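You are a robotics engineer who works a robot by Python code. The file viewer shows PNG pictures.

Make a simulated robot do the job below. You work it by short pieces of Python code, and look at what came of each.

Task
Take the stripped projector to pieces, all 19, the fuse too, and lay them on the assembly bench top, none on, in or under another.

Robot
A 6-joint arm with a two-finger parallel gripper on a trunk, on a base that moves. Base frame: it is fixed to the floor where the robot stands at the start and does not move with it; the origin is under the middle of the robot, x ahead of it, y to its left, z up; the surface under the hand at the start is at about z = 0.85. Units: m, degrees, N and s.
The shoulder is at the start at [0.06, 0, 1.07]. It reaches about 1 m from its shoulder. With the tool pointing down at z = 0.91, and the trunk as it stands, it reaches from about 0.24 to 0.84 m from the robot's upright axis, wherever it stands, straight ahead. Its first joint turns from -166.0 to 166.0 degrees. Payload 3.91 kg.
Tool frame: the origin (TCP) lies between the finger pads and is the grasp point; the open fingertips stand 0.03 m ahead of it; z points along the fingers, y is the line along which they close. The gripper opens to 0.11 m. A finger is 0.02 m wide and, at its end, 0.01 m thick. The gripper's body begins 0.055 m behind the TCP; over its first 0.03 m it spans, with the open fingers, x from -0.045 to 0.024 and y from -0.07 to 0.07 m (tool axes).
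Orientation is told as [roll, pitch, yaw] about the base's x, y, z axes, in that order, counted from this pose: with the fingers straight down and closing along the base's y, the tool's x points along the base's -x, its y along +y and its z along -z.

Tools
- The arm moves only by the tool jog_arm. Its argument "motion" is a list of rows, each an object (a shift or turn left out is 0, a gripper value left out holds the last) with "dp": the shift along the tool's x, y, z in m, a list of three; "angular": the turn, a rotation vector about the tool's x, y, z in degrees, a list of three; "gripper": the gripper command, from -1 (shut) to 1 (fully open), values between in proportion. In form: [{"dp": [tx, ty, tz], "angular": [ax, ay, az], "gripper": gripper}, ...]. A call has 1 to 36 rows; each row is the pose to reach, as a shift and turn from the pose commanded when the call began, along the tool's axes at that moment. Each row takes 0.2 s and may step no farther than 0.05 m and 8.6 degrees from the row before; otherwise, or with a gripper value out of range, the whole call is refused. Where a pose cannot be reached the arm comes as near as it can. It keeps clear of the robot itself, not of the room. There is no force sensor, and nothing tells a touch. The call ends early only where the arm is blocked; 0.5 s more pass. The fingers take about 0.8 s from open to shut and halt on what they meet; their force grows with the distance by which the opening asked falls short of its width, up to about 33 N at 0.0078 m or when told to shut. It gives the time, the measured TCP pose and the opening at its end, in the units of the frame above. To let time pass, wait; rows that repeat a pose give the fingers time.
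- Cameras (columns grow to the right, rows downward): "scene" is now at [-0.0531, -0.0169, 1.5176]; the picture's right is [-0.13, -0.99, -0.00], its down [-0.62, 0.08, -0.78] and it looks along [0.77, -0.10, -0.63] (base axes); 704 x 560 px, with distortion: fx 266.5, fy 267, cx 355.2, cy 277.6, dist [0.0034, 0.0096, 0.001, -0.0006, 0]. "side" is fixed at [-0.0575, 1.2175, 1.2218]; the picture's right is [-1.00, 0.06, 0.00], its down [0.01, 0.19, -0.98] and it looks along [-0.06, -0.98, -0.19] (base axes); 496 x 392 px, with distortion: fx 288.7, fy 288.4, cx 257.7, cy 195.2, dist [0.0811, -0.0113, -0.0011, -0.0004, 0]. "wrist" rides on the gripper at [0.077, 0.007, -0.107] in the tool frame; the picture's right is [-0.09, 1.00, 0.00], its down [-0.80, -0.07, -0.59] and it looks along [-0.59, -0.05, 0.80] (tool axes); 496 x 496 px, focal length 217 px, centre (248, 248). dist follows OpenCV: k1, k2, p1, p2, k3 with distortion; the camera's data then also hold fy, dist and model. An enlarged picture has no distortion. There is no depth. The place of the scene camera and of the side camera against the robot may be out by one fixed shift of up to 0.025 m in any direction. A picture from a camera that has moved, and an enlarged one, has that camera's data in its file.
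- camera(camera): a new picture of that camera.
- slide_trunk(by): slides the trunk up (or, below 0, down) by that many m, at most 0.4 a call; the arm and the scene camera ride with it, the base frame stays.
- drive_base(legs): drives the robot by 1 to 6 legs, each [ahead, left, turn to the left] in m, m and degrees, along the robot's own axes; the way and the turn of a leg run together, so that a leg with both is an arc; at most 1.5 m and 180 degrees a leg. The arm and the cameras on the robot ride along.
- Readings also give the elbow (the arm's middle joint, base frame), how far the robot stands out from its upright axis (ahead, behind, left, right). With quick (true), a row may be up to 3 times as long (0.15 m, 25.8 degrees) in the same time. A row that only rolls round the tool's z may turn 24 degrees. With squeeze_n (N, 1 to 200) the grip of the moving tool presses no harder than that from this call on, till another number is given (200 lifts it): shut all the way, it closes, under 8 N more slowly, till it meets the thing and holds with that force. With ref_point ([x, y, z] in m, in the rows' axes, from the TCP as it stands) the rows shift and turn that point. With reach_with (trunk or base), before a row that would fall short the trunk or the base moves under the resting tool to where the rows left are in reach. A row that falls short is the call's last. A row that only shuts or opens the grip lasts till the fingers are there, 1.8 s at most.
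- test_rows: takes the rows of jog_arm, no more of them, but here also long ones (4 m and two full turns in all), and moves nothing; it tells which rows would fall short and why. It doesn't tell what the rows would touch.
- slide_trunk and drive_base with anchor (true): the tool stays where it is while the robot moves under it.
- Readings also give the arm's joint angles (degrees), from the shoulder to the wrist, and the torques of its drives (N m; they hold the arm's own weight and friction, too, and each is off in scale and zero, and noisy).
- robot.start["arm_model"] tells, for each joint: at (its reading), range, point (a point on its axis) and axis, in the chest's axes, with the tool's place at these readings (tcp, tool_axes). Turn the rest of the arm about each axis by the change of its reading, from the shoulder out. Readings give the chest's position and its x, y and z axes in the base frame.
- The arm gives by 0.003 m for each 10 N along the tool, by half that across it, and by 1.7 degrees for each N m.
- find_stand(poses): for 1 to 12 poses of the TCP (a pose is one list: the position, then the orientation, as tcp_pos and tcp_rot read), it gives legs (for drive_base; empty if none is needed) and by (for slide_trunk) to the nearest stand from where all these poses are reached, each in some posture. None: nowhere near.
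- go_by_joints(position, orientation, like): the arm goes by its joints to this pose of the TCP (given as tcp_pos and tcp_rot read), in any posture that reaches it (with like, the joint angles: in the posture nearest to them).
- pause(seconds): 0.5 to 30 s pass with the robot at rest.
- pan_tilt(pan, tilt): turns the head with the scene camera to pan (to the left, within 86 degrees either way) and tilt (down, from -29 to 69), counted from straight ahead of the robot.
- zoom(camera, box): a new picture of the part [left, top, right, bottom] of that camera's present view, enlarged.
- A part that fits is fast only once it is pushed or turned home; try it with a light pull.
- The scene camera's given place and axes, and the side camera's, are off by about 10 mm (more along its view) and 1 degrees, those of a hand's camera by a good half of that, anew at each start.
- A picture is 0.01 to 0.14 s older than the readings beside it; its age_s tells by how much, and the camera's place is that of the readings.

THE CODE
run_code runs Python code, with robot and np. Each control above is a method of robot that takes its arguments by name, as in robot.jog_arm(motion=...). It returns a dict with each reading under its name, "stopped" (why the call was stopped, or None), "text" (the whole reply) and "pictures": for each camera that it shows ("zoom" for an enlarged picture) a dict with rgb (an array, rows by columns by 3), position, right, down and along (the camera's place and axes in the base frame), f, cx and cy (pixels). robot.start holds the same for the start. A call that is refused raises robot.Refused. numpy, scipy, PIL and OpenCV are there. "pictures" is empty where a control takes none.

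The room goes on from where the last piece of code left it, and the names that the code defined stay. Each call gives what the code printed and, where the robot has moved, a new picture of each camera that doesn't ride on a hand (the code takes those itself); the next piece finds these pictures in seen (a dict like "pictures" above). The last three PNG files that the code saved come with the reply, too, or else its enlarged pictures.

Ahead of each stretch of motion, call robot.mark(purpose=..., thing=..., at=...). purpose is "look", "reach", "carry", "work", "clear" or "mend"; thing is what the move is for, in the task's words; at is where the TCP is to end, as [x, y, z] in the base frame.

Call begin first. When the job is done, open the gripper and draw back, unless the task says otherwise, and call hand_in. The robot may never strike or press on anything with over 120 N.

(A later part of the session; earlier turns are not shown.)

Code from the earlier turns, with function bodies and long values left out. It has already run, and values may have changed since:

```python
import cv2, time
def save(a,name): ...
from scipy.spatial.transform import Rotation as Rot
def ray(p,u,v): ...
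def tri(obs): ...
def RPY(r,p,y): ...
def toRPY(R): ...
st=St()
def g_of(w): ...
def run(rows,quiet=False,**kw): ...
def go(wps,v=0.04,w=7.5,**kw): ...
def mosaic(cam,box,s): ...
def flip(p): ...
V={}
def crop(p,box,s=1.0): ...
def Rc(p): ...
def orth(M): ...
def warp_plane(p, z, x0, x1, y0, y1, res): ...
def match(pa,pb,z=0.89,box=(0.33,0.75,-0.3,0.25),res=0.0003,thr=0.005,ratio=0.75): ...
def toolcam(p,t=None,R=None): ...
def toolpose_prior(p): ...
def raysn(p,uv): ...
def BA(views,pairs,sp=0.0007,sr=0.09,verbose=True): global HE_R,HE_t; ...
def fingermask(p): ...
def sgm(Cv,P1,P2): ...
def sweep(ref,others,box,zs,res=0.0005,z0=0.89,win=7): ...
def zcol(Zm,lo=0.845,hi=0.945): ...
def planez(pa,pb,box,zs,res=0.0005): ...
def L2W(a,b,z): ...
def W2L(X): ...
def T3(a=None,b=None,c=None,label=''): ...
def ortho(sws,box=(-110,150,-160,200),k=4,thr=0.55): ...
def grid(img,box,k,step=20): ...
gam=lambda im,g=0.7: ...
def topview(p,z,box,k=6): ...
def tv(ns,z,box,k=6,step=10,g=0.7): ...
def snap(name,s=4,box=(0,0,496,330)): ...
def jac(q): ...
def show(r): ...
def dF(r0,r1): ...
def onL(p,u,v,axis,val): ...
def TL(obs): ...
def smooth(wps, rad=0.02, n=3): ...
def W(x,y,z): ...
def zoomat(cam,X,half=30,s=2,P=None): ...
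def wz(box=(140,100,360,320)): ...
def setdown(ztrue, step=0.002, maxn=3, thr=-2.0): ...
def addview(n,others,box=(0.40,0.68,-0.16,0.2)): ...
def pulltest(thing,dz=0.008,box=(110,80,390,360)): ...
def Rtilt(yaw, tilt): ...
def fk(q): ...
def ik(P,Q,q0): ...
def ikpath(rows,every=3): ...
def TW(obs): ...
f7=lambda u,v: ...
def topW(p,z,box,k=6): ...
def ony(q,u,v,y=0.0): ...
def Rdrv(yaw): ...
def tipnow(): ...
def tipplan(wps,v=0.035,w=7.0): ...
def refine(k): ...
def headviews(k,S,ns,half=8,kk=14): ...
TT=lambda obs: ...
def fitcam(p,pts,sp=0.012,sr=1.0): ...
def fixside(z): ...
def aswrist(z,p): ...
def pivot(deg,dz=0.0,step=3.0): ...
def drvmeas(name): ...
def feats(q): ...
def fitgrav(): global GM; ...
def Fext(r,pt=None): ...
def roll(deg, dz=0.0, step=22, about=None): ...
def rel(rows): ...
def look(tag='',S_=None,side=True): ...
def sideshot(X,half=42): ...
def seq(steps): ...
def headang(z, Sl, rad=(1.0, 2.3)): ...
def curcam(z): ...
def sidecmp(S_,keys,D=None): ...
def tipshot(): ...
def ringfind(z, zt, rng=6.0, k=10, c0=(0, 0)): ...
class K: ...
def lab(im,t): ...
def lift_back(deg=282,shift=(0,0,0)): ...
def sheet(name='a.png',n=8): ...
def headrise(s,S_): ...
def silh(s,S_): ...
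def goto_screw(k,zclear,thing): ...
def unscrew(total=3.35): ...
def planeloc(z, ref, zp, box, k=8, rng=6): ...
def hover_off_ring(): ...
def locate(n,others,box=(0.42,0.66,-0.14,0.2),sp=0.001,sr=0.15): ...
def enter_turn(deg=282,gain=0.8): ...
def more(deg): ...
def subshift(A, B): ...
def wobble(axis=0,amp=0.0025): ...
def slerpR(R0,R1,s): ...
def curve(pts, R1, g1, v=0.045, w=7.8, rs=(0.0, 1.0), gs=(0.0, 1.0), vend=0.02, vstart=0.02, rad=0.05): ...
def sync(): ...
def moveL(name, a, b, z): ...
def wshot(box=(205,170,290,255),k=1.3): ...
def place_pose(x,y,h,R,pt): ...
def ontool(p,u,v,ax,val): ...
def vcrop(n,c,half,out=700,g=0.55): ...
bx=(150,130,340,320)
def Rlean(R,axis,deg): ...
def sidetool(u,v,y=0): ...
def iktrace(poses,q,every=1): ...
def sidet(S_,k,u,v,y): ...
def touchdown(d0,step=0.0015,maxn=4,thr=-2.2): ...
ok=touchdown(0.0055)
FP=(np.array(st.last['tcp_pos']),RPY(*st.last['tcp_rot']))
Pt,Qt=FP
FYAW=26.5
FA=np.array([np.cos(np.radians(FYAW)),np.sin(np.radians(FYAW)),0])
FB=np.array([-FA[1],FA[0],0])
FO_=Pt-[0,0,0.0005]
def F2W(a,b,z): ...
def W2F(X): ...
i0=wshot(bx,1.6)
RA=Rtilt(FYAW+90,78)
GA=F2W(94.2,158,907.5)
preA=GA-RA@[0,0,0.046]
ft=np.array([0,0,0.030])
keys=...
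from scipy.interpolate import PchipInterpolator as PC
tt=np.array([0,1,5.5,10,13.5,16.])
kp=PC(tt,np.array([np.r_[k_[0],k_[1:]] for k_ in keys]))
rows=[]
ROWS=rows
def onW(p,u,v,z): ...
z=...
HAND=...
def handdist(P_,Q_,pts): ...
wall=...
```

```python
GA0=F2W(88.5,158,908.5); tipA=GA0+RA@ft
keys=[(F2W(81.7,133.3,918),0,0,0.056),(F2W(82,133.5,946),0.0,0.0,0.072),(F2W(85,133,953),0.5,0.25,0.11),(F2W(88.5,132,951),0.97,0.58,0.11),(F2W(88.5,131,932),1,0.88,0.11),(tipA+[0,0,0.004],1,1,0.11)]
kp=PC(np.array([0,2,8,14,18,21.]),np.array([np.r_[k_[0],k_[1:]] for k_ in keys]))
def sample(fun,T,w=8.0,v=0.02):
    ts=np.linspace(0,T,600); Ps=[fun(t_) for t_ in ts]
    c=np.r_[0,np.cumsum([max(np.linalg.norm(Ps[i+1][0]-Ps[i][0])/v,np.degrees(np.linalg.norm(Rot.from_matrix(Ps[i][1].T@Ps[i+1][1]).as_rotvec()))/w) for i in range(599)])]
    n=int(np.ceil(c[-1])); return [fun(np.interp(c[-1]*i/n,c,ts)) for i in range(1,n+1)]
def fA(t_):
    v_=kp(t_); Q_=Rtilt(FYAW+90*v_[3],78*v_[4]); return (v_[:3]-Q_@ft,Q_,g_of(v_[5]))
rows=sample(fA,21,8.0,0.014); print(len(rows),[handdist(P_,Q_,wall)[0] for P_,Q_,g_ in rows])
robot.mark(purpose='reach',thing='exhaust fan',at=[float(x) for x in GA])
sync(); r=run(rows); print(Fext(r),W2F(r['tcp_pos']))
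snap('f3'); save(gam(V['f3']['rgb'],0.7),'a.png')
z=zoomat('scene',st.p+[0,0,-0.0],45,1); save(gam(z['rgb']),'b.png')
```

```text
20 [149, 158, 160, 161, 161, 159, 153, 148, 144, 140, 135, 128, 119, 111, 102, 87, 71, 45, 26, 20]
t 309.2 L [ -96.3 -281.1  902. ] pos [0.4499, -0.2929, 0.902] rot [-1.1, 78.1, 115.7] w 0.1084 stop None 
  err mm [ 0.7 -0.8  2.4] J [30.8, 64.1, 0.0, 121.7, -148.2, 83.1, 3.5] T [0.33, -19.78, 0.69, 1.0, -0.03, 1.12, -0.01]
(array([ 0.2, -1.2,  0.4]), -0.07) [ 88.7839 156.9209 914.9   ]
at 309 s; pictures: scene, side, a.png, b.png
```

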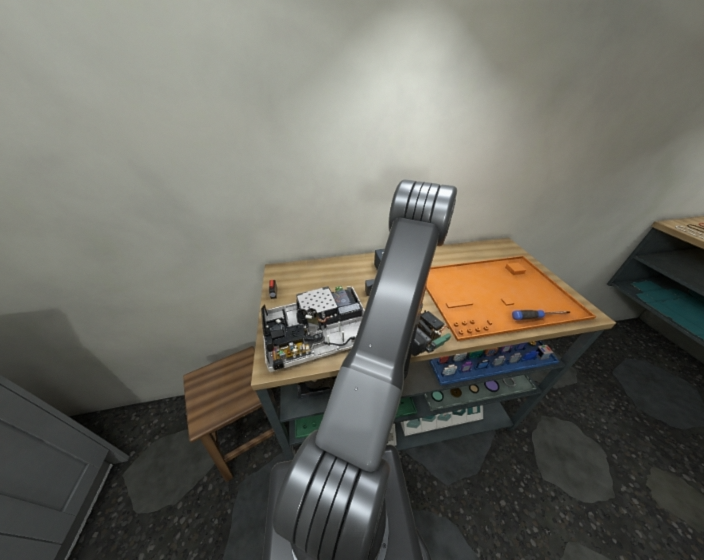

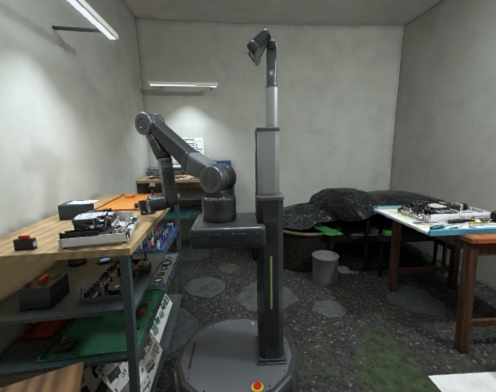

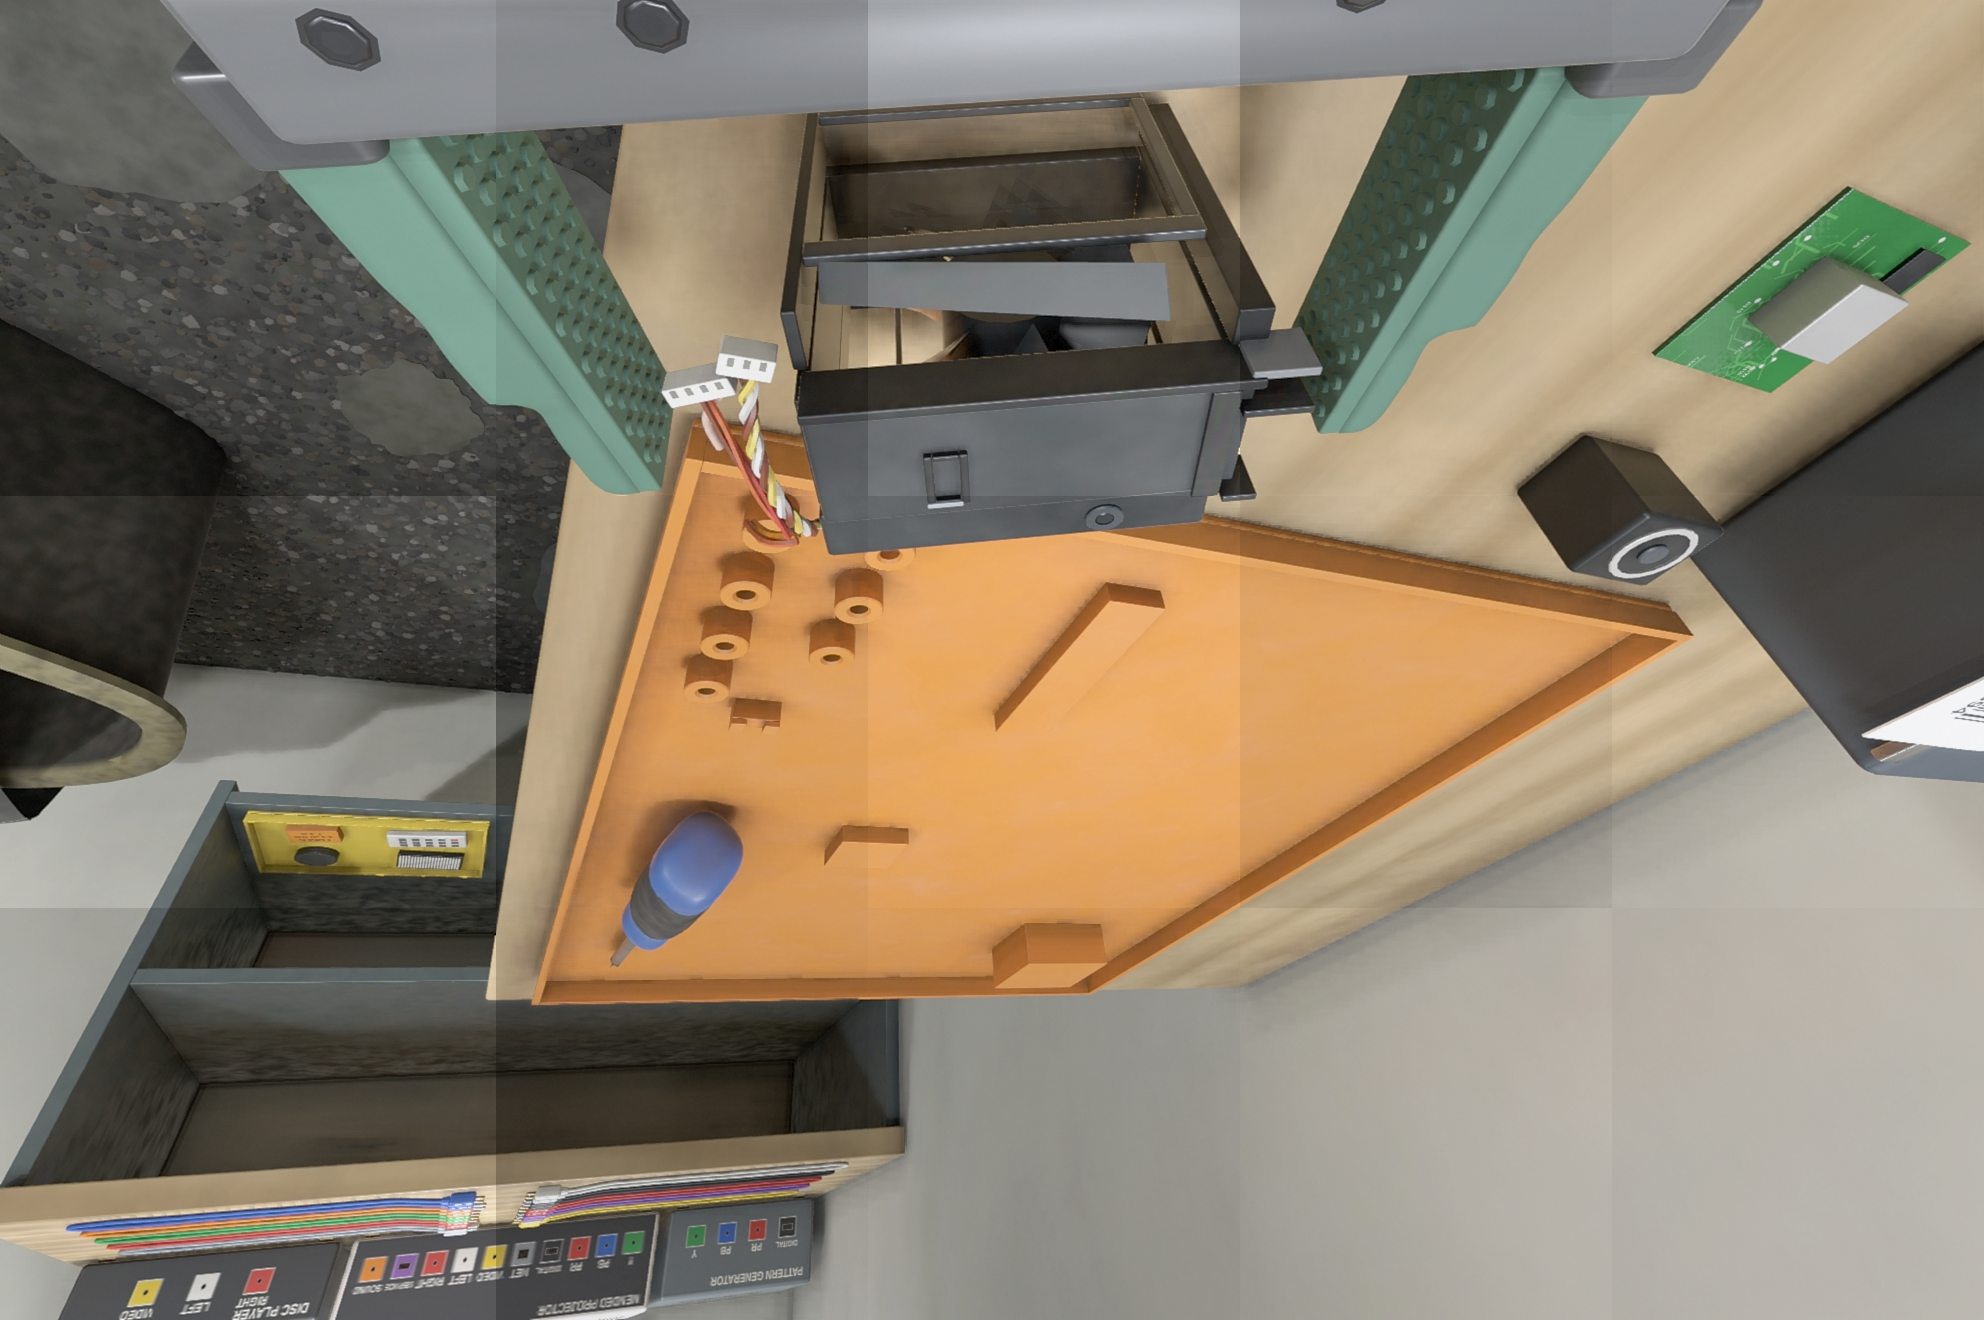

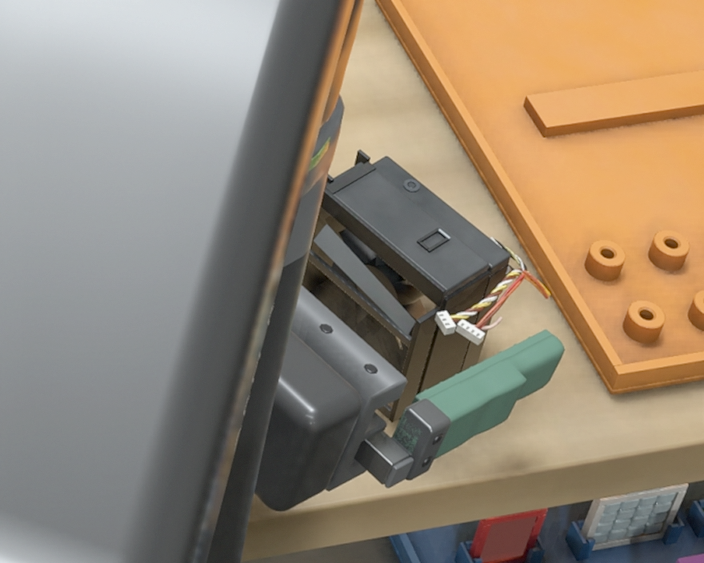

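```python
p=V['f3']; Pn,Qn=p['tool']; print('tool',W2F(Pn).round(1),toRPY(Qn).round(1))
for nm,(u,v,z) in dict(window=(946,477,930.5),boss=(1104,516,927.5),topFcorner=(800,416,929),botF=(805,114,863),botR=(1168,104,863),flangeRtop=(1274,308,923),flangeFtop=(781,312,921.5),con1=(745,367,926),con2=(697,395,926),fin=(1320,372,930.5)).items():
    print(nm,W2F(onW(p,u,v,F2W(0,0,z)[2])).round(1))
for nm,(u,v,b_) in dict(con1bot=(748,340,160),finbot=(1305,329,153.5),fintop=(1321,372,153.5),flangeR=(1274,308,157),flangeF=(781,312,162)).items():
    o,d=ray(p,u,v); o_=W2F(o); d_=W2F(o+d*0.001)-o_; print(nm,(o_+d_*(b_-o_[1])/d_[1]).round(1))
```

```text
tool [ 88.7 157.2 915.4] [ -1.1  78.  115.7]
window [ 80.4 137.7 930.5]
boss [105.6 120.4 927.5]
topFcorner [ 61.3 151.5 929. ]
botF [ 59.4 162.  863. ]
botR [127.7 159.6 863. ]
flangeRtop [127.7 159.3 923. ]
flangeFtop [ 60.3 163.8 921.5]
con1 [ 55.  158.6 926. ]
con2 [ 47.7 154.1 926. ]
fin [132.8 153.5 930.5]
con1bot [ 55.3 160.  922.3]
finbot [134.  153.5 921.7]
fintop [133.  153.5 930.5]
flangeR [129.1 157.  920.5]
flangeF [ 59.8 162.  919.3]
at 309 s; pictures: none, as the robot has not moved
```

```python
r0=st.last
G=st.p+F2W(93.9,157.5,908.7)-Pn
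r=run([(st.p+(G-st.p)*[0.4,0.4,0.7],st.R,1),(G,st.R,1),(G,st.R,-1)]); print(dF(r0,r),Fext(r),W2F(r['tcp_pos']))
snap('f4'); save(gam(crop(V['f4'],[400,0,1600,700],1.2)['rgb'],0.7),'a.png')
z=zoomat('scene',st.p+[0,0,-0.0],45,1); save(gam(z['rgb']),'b.png')
```

```text
t 311.3 L [ -93.4 -278.5  894.5] pos [0.4523, -0.2899, 0.8945] rot [0.9, 78.3, 117.7] w 0.0675 stop None 
  err mm [-1.4 -0.4  1.6] J [29.8, 65.5, 0.0, 120.9, -147.1, 83.6, 3.4] T [0.83, -18.6, 0.62, 1.95, -0.3, 0.48, 0.15]
[-0.6  1.6 -2.7] (array([-0.2,  0. , -2.6]), 0.08) [ 92.2703 158.5349 907.4   ]
at 311 s; pictures: scene, side, a.png, b.png
```

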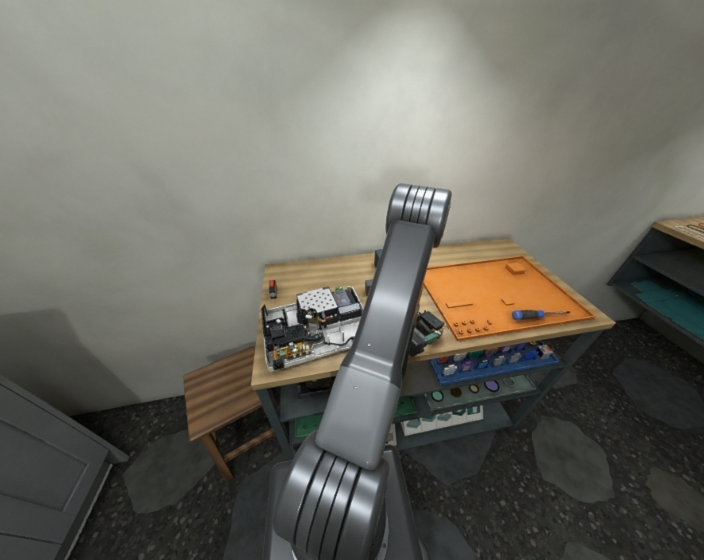

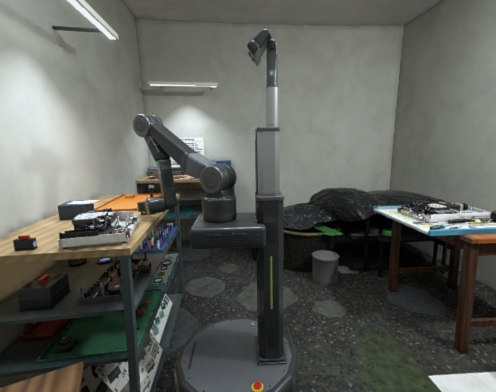

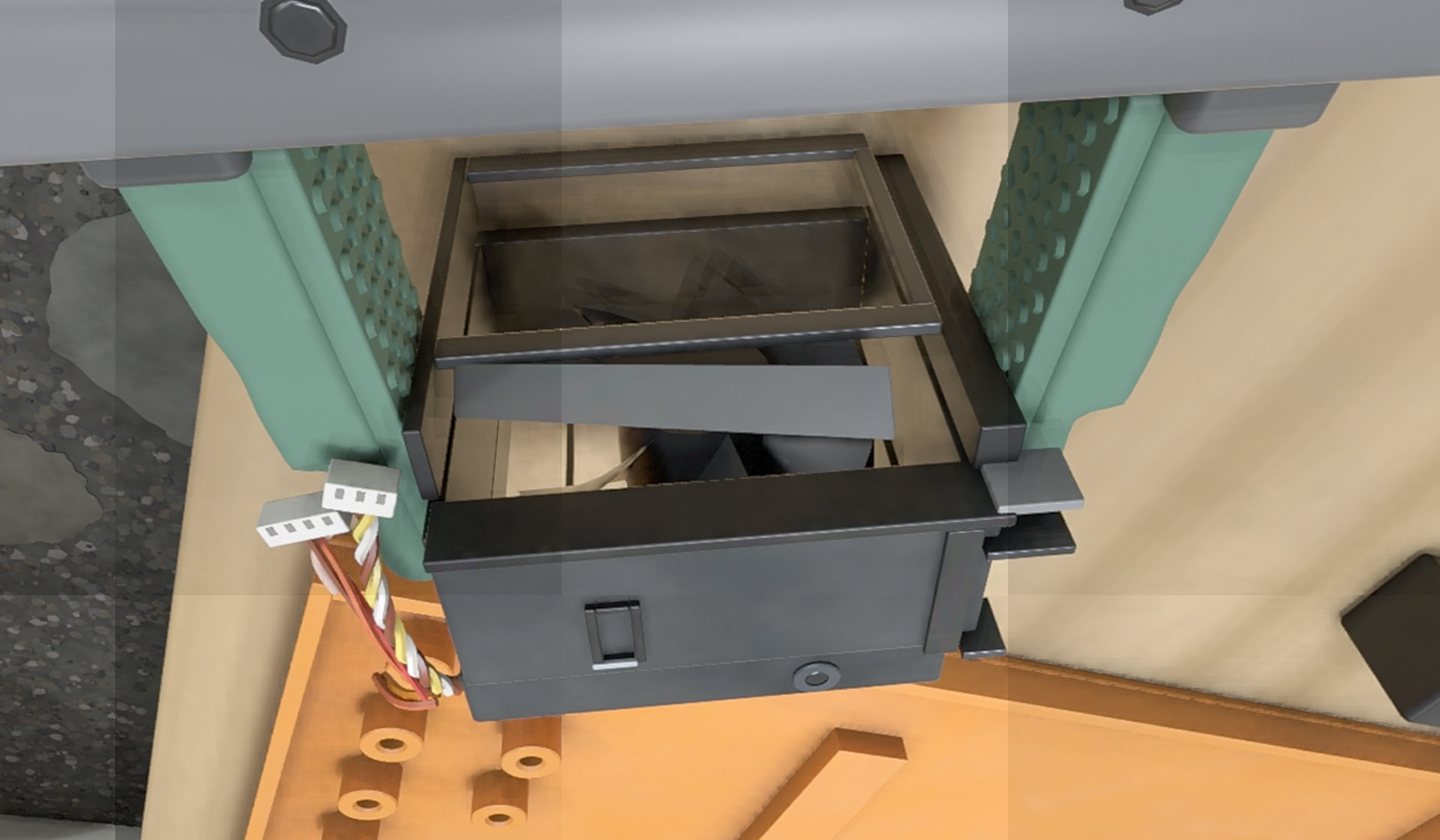

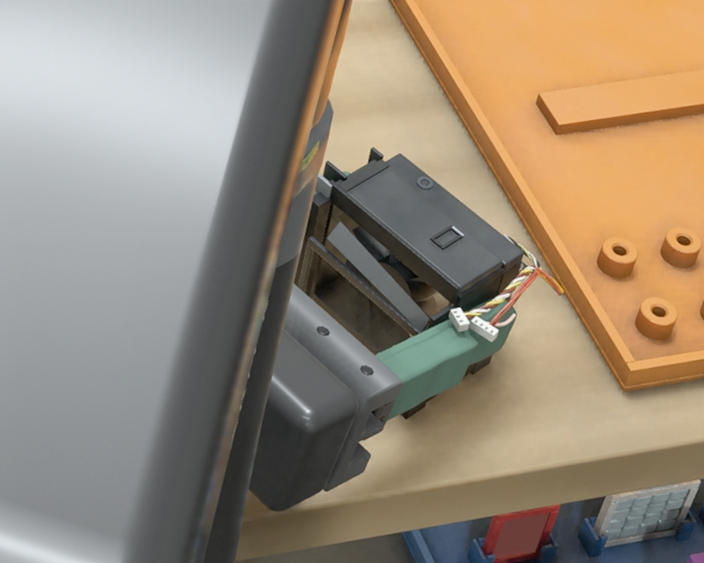

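```python
for nm,o_ in dict(barL=[('f2',1478,272),('f3',1163,607)],barR=[('f2',1872,418),('f3',996,729)],nest=[('f2',1725,656),('f3',831,657)],nest2=[('f2',1941,889),('f3',706,691)]).items():
    print(nm,tri([(V[n],u,v) for n,u,v in o_]))
print('rim',onW(V['f3'],1690,633,0.860).round(3),onW(V['f3'],1205,517,0.85).round(3),onW(V['f2'],1282,800,0.860).round(3))
Pn,Qn=V['f4']['tool']; print(W2F(Pn))
hull=[(60,114.5,863),(128,114.5,863),(60,162,863),(128,162,863),(70,99.5,897),(100,99.5,897),(100,99.5,903),(67,100.5,913),(60,103,917),(43,107.5,921),(60,117.5,928),(125,117.5,928),(60,128,931),(135,128,931),(135,153,931),(42,150,927),(60,162,927)]
HT=np.array([Qn.T@(F2W(*h_)-Pn) for h_ in hull]); SCT=Qn.T@(F2W(81,109.4,910)-Pn); SA_=Qn.T@(F2W(95.3,109.4,909.3)-Pn); SB_=Qn.T@(F2W(67,109.4,909.3)-Pn)
CAMP=np.array([[0.102,0.007,-0.124],[0.088,0.007,-0.109]])
yaw0=FYAW+90; tau0=78.3; S0=Pn+Qn@SCT; S1=np.array([0.565,-0.300])
def sm(x): x=np.clip(x,0,1); return x*x*(3-2*x)
def pourpose(th,c=0.005):
    Q_=Rtilt(yaw0+(85-yaw0)*sm(th/75),tau0-th); xy=S0[:2]+(S1-S0[:2])*sm(th/72)
    z=0.850+(c+0.004*np.sin(np.pi*min(th/80,1)))*min(1,th/5)-(HT@Q_.T)[:,2].min(); z=max(z,0.852+0.011-(CAMP@Q_.T)[:,2].min())
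    P_=np.r_[xy-(Q_@SCT)[:2],z]; return P_,Q_,-1
q=np.array(st.last['joint angles'])
for th in list(range(0,166,5)):
    P_,Q_,_=pourpose(th); q=ik(P_,Q_,q)
    if th%10==0 or th>130: print(th,P_.round(3),q.round(0),'screw h',round(((P_+Q_@SCT)[2]-0.85)*1000),'cam',(P_+Q_@CAMP[0]).round(3),handdist(P_,Q_,wall))
```

```text
barL (array([ 0.5709, -0.4139,  0.8601]), [0.0008, 0.0008])
barR (array([ 0.5568, -0.5041,  0.8597]), [0.0009, 0.0009])
nest (array([ 0.4804, -0.4625,  0.8641]), [0.0011, 0.0011])
nest2 (array([ 0.4505, -0.4923,  0.8642]), [0.001, 0.001])
rim [ 0.778 -0.373  0.86 ] [ 0.569 -0.382  0.85 ] [ 0.424 -0.386  0.86 ]
[ 92.4712 158.6339 908.1464]
0 [ 0.453 -0.29   0.895] [  30.   66.    0.  121. -147.   83.    3.] screw h 47 cam [ 0.402 -0.203  1.02 ] (19, 0)
10 [ 0.46  -0.288  0.909] [  29.   57.    0.  121. -143.   67.   -1.] screw h 52 cam [ 0.42  -0.22   1.049] (32, 0)
20 [ 0.477 -0.284  0.915] [  25.   52.    0.  118. -131.   51.  -10.] screw h 50 cam [ 0.452 -0.238  1.067] (47, 1)
30 [ 0.502 -0.279  0.92 ] [  21.   49.    0.  112. -108.   39.  -25.] screw h 47 cam [ 0.489 -0.257  1.079] (64, 1)
40 [ 0.528 -0.276  0.922] [ 17.  48.   0. 103. -76.  35. -49.] screw h 42 cam [ 0.522 -0.28   1.083] (84, 1)
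50 [ 0.552 -0.275  0.922] [ 15.  50.   0.  92. -46.  38. -71.] screw h 35 cam [ 0.547 -0.306  1.079] (95, 1)
60 [ 0.57  -0.277  0.919] [ 17.  51.   0.  82. -26.  45. -87.] screw h 27 cam [ 0.561 -0.335  1.069] (107, 1)
70 [ 0.578 -0.282  0.916] [ 20.  53.   0.  75. -10.  51. -99.] screw h 20 cam [ 0.564 -0.365  1.053] (122, 1)
80 [ 0.578 -0.291  0.915] [  24.   54.    0.   69.    2.   57. -110.] screw h 17 cam [ 0.561 -0.395  1.036] (141, 1)
90 [ 0.577 -0.299  0.914] [  28.   57.    0.   63.   12.   65. -118.] screw h 15 cam [ 0.559 -0.423  1.015] (160, 1)
100 [ 0.576 -0.308  0.913] [  31.   60.    0.   57.   20.   74. -124.] screw h 14 cam [ 0.557 -0.447  0.99 ] (179, 1)
110 [ 0.575 -0.316  0.911] [  35.   63.    0.   51.   27.   84. -127.] screw h 14 cam [ 0.555 -0.467  0.963] (198, 1)
120 [ 0.575 -0.324  0.908] [  38.   68.    0.   45.   34.   93. -129.] screw h 14 cam [ 0.554 -0.481  0.932] (214, 0)
130 [ 0.574 -0.331  0.903] [  41.   73.    0.   38.   41.  102. -129.] screw h 14 cam [ 0.553 -0.49   0.9  ] (227, 0)
135 [ 0.574 -0.334  0.9  ] [  42.   75.    0.   35.   44.  106. -128.] screw h 14 cam [ 0.553 -0.493  0.883] (233, 0)
140 [ 0.574 -0.337  0.898] [  43.   78.    0.   32.   48.  110. -127.] screw h 14 cam [ 0.553 -0.494  0.866] (239, 0)
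145 [ 0.573 -0.34   0.908] [  44.   79.    0.   29.   52.  115. -125.] screw h 28 cam [ 0.553 -0.493  0.863] (247, 0)
150 [ 0.573 -0.342  0.921] [  44.   81.    0.   26.   57.  119. -122.] screw h 45 cam [ 0.553 -0.491  0.863] (255, 0)
155 [ 0.573 -0.345  0.934] [  45.   82.    0.   24.   62.  123. -119.] screw h 61 cam [ 0.553 -0.488  0.863] (262, 0)
160 [ 0.573 -0.346  0.946] [  46.   83.    0.   23.   68.  126. -116.] screw h 77 cam [ 0.554 -0.483  0.863] (266, 0)
165 [ 0.573 -0.348  0.958] [  47.   83.    0.   21.   73.  129. -112.] screw h 93 cam [ 0.554 -0.476  0.863] (267, 0)
at 311 s; pictures: none, as the robot has not moved
```

```python
S1=np.array([0.567,-0.290]); YB=72
def pourpose(th,c=0.005):
    Q_=Rtilt(yaw0+(YB-yaw0)*sm(th/75),tau0-th); xy=S0[:2]+(S1-S0[:2])*sm(th/72)
    z=0.850+(c+0.004*np.sin(np.pi*min(th/80,1)))*min(1,th/5)-(HT@Q_.T)[:,2].min(); z=max(z,0.852+0.011-(CAMP@Q_.T)[:,2].min())
    P_=np.r_[xy-(Q_@SCT)[:2],z]; return P_,Q_,-1
ths=[2,6]+list(np.linspace(12,102,16))+[107,112,117,122,126,130,134,137,139]
rows=[pourpose(t_) for t_ in ths]
q=np.array(st.last['joint angles'])
for P_,Q_,_ in rows: q=ik(P_,Q_,q)
print(q.round(0),(P_+Q_@CAMP[0]).round(3))
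st.p=Pn-[0,0,0.001]; st.R=Qn
tr=robot.test_rows(motion=rel(rows))['text'][:300]; print(tr)
if 'every row' in tr:
    robot.mark(purpose='work',thing='fan screws',at=[float(x) for x in rows[-1][0]])
    r=run(rows); print(Fext(r))
    snap('f5'); save(gam(V['f5']['rgb'],0.7),'a.png')
    z=zoomat('scene',W(0.56,-0.32,0.87),45,1); save(gam(z['rgb']),'b.png')
```

```text
[  44.   72.    0.   44.   52.   97. -126.] [ 0.512 -0.476  0.87 ]
every row is in reach
t 317.2 L [  14.6 -335.9  900.7] pos [0.5681, -0.3292, 0.9007] rot [-0.1, -61.3, 72.1] w 0.0675 stop None 
  err mm [ 1.  -1.5  2.6] J [44.5, 71.8, 0.0, 44.4, 52.5, 98.0, -126.0] T [0.84, -25.81, 0.1, -6.48, -0.65, -0.1, 0.1]
(array([-1.4, -1.1, -5.9]), 0.04)
at 317 s; pictures: scene, side, a.png, b.png
```

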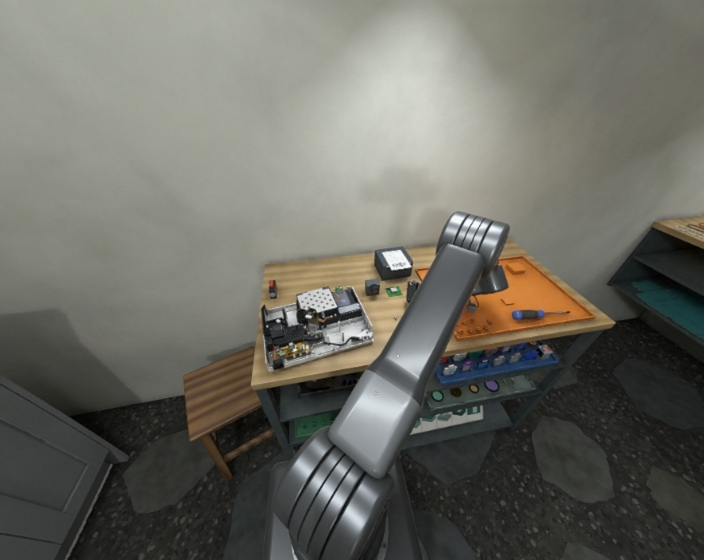

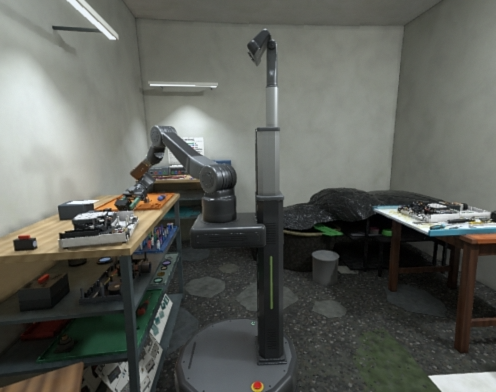

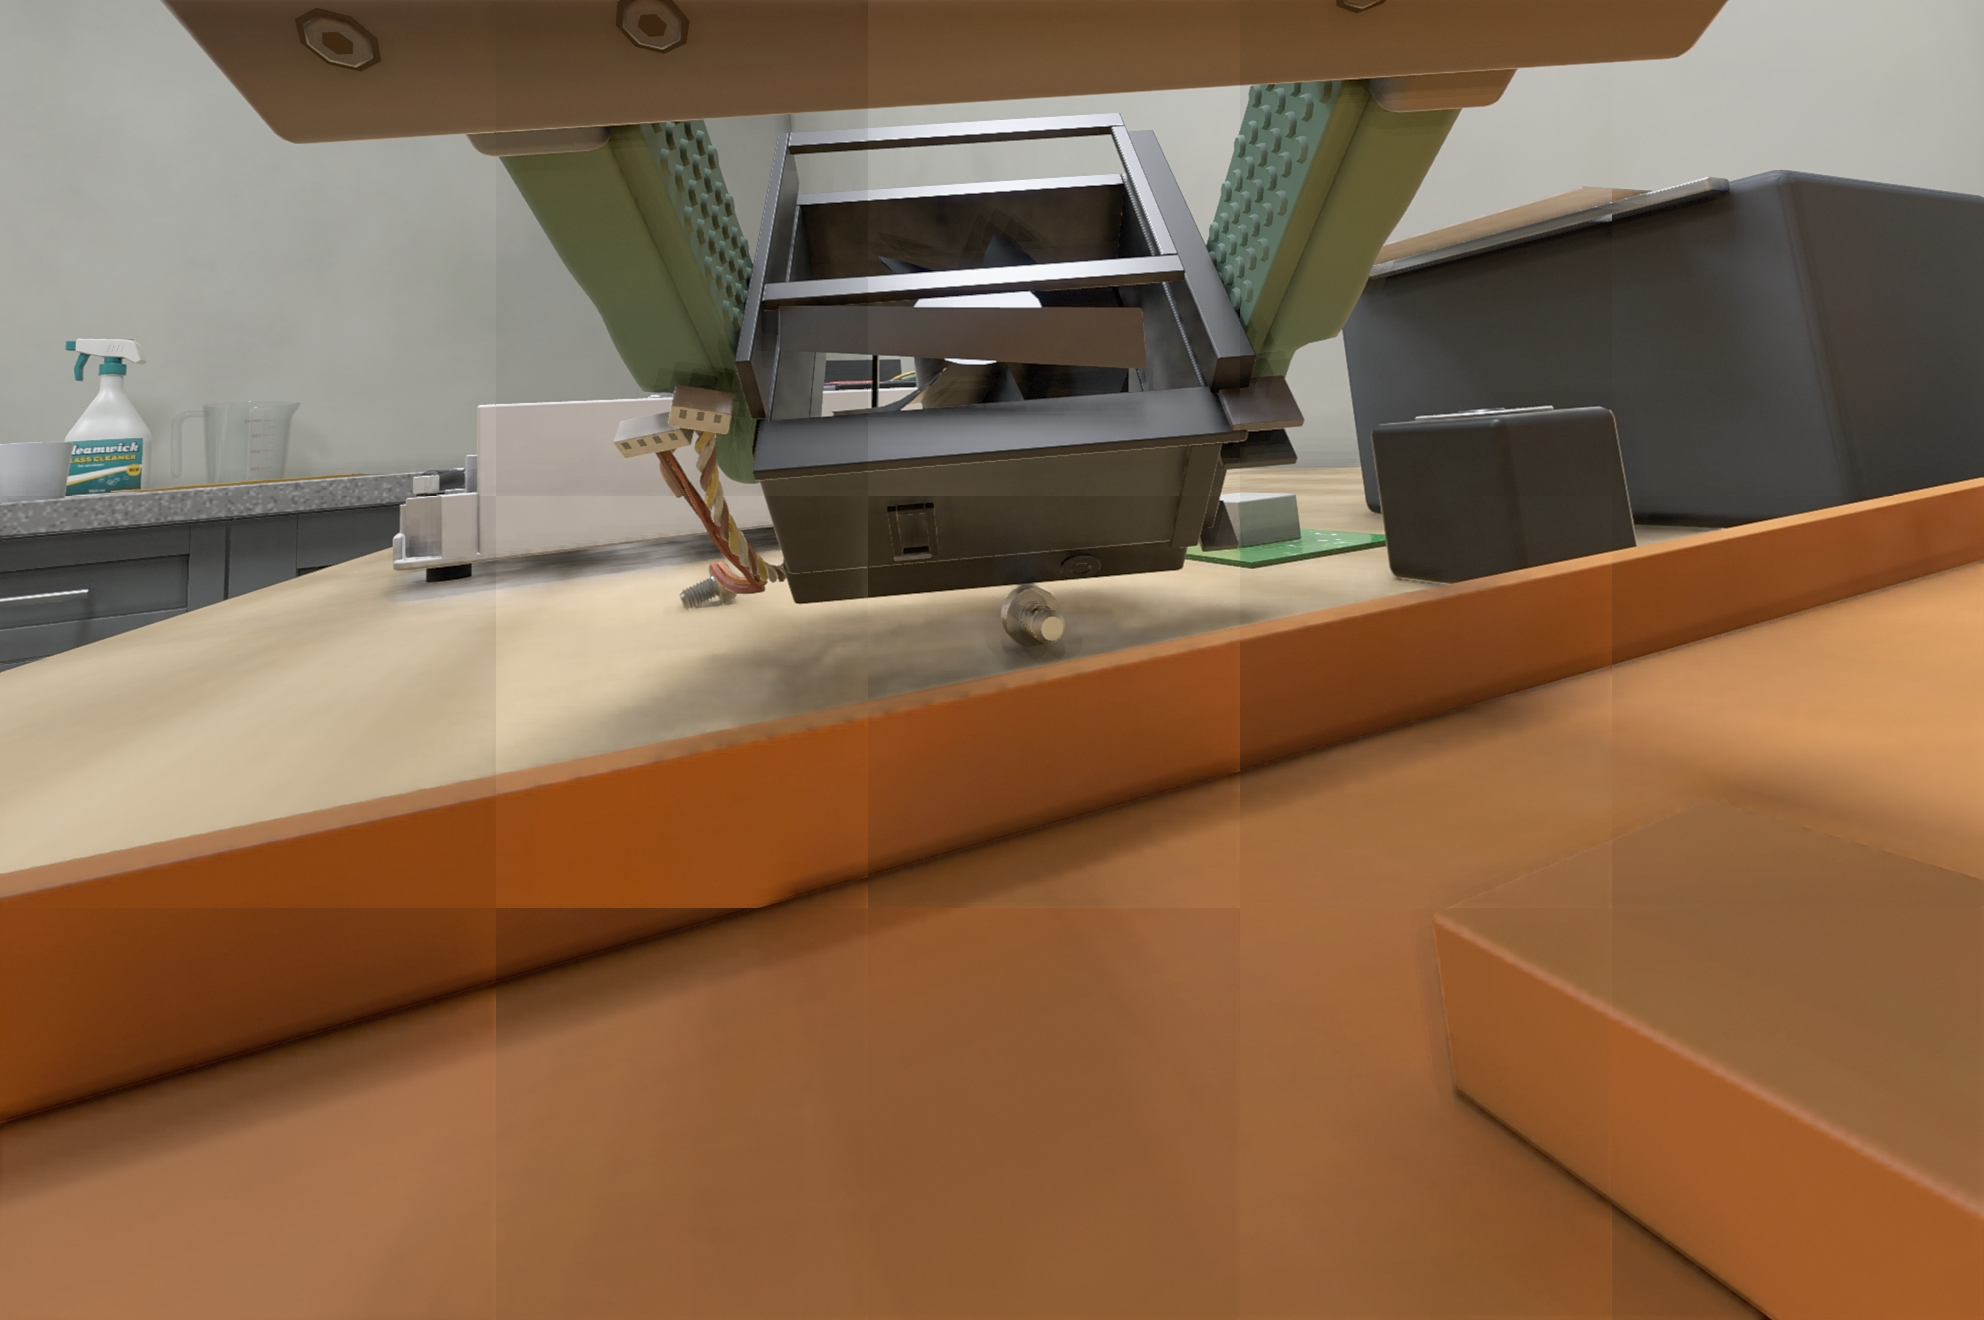

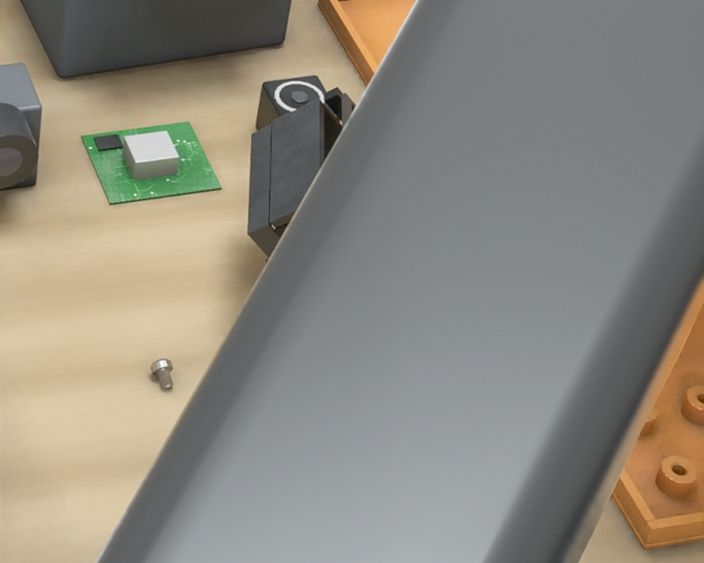

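```python
p=V['f5']; Pn5,Qn5=p['tool']; print(p['position'],'A at',onW(p,1030,612,0.854).round(3),'first',onW(p,722,590,0.854).round(3))
print(((Pn5+HT@Qn5.T)[:,2]*1000-850).round(1))
w=wz((255,150,337,232)); im=gam(cv2.resize(w['rgb'],None,fx=2,fy=2,interpolation=cv2.INTER_CUBIC),0.6); save(im,'a.png')
s0=sideshot(W(0.56,-0.30,0.875),14); save(cv2.resize(gam(s0['rgb'],0.55),None,fx=2.5,fy=2.5,interpolation=cv2.INTER_CUBIC),'b.png')
```

```text
[ 0.5225 -0.4445  0.8813] A at [ 0.577 -0.311  0.854] first [ 0.534 -0.236  0.854]
[57.  56.7 87.8 87.5 21.3 21.2 16.6  9.8  8.4  8.4  9.5  9.1 14.  13.6
 29.8 31.4 39.1]
at 317 s; pictures: a.png, b.png
```

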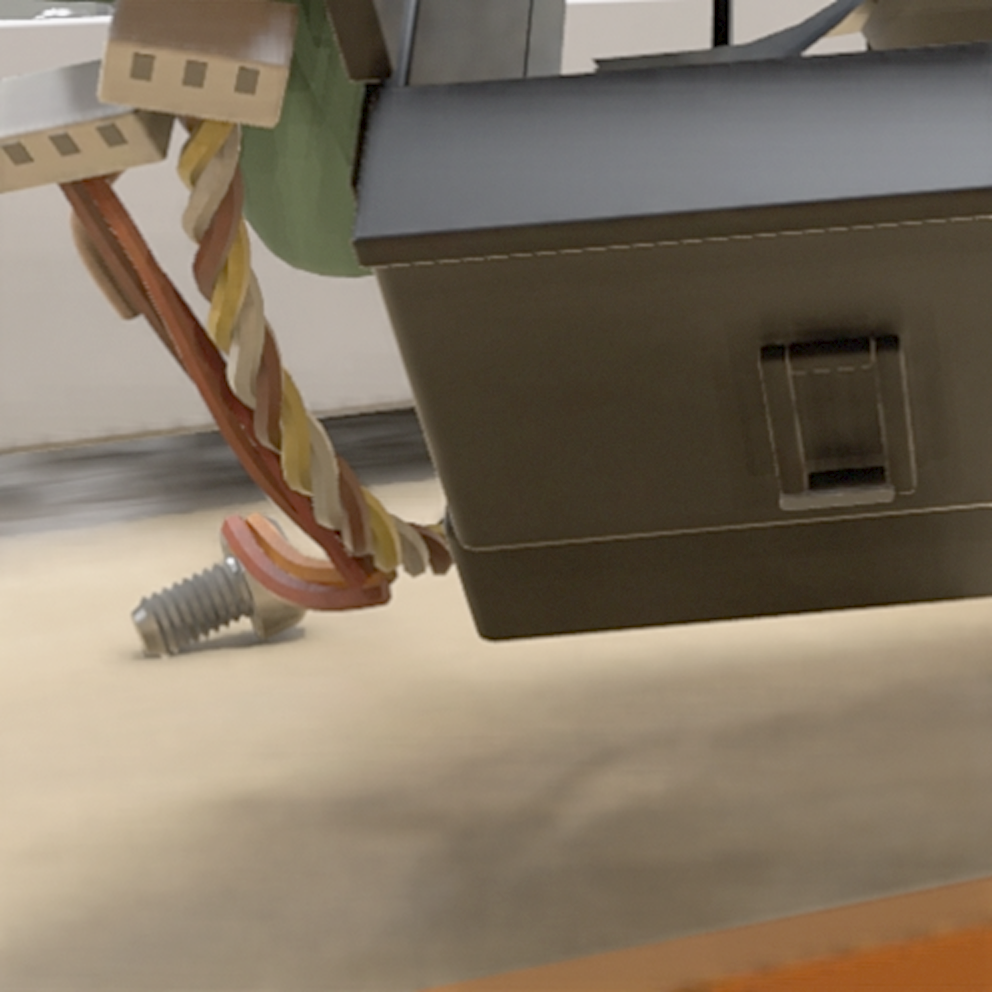

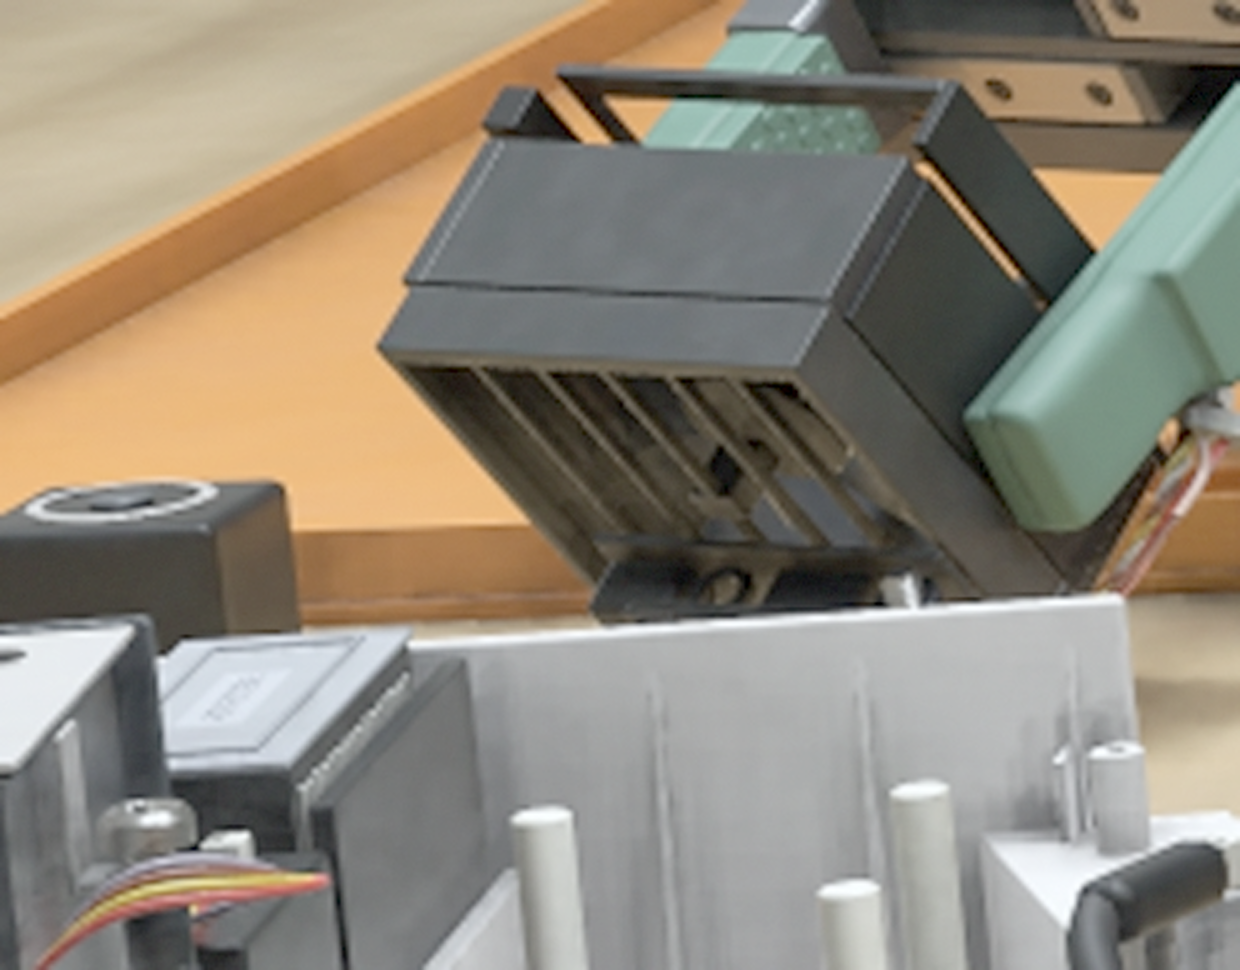

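```python
u_=np.array([np.cos(np.radians(72)),np.sin(np.radians(72)),0]); a_=np.array([u_[1],-u_[0],0])
P1,Q1,_=pourpose(143,c=0.0105); P1=P1-a_*0.004
print(P1,(P1+Q1@CAMP[0]).round(3),((P1+HT@Q1.T)[:,2].min()*1000-850).round(1))
robot.mark(purpose='work',thing='fan screw (front)',at=[float(x) for x in P1])
rows=[(P1+u_*0.004,Q1,-1),(P1+u_*0.018,Q1,-1),(P1+u_*0.030,Q1,-1),(P1-u_*0.012,Q1,-1),(P1+u_*0.028,Q1,-1)]
r=run(rows); print(Fext(r))
snap('f6'); save(gam(crop(V['f6'],[400,300,1600,800],1.4)['rgb'],0.7),'a.png')
s0=sideshot(W(0.56,-0.28,0.875),14); save(cv2.resize(gam(s0['rgb'],0.55),None,fx=2.5,fy=2.5,interpolation=cv2.INTER_CUBIC),'b.png')
```

```text
[ 0.5626 -0.3286  0.9022] [ 0.508 -0.475  0.863] 11.4
t 318.7 L [  19.  -311.6  902.9] pos [0.5686, -0.3046, 0.9029] rot [-0.3, -65.0, 72.3] w 0.0675 stop None 
  err mm [-2.7 -2.6  0.7] J [43.6, 71.2, 0.0, 47.4, 55.7, 98.0, -127.2] T [0.43, -29.15, 0.34, -6.64, 0.41, 0.8, 0.12]
(array([-1.3,  0.5,  0.9]), 0.06)
at 319 s; pictures: scene, side, a.png, b.png
```

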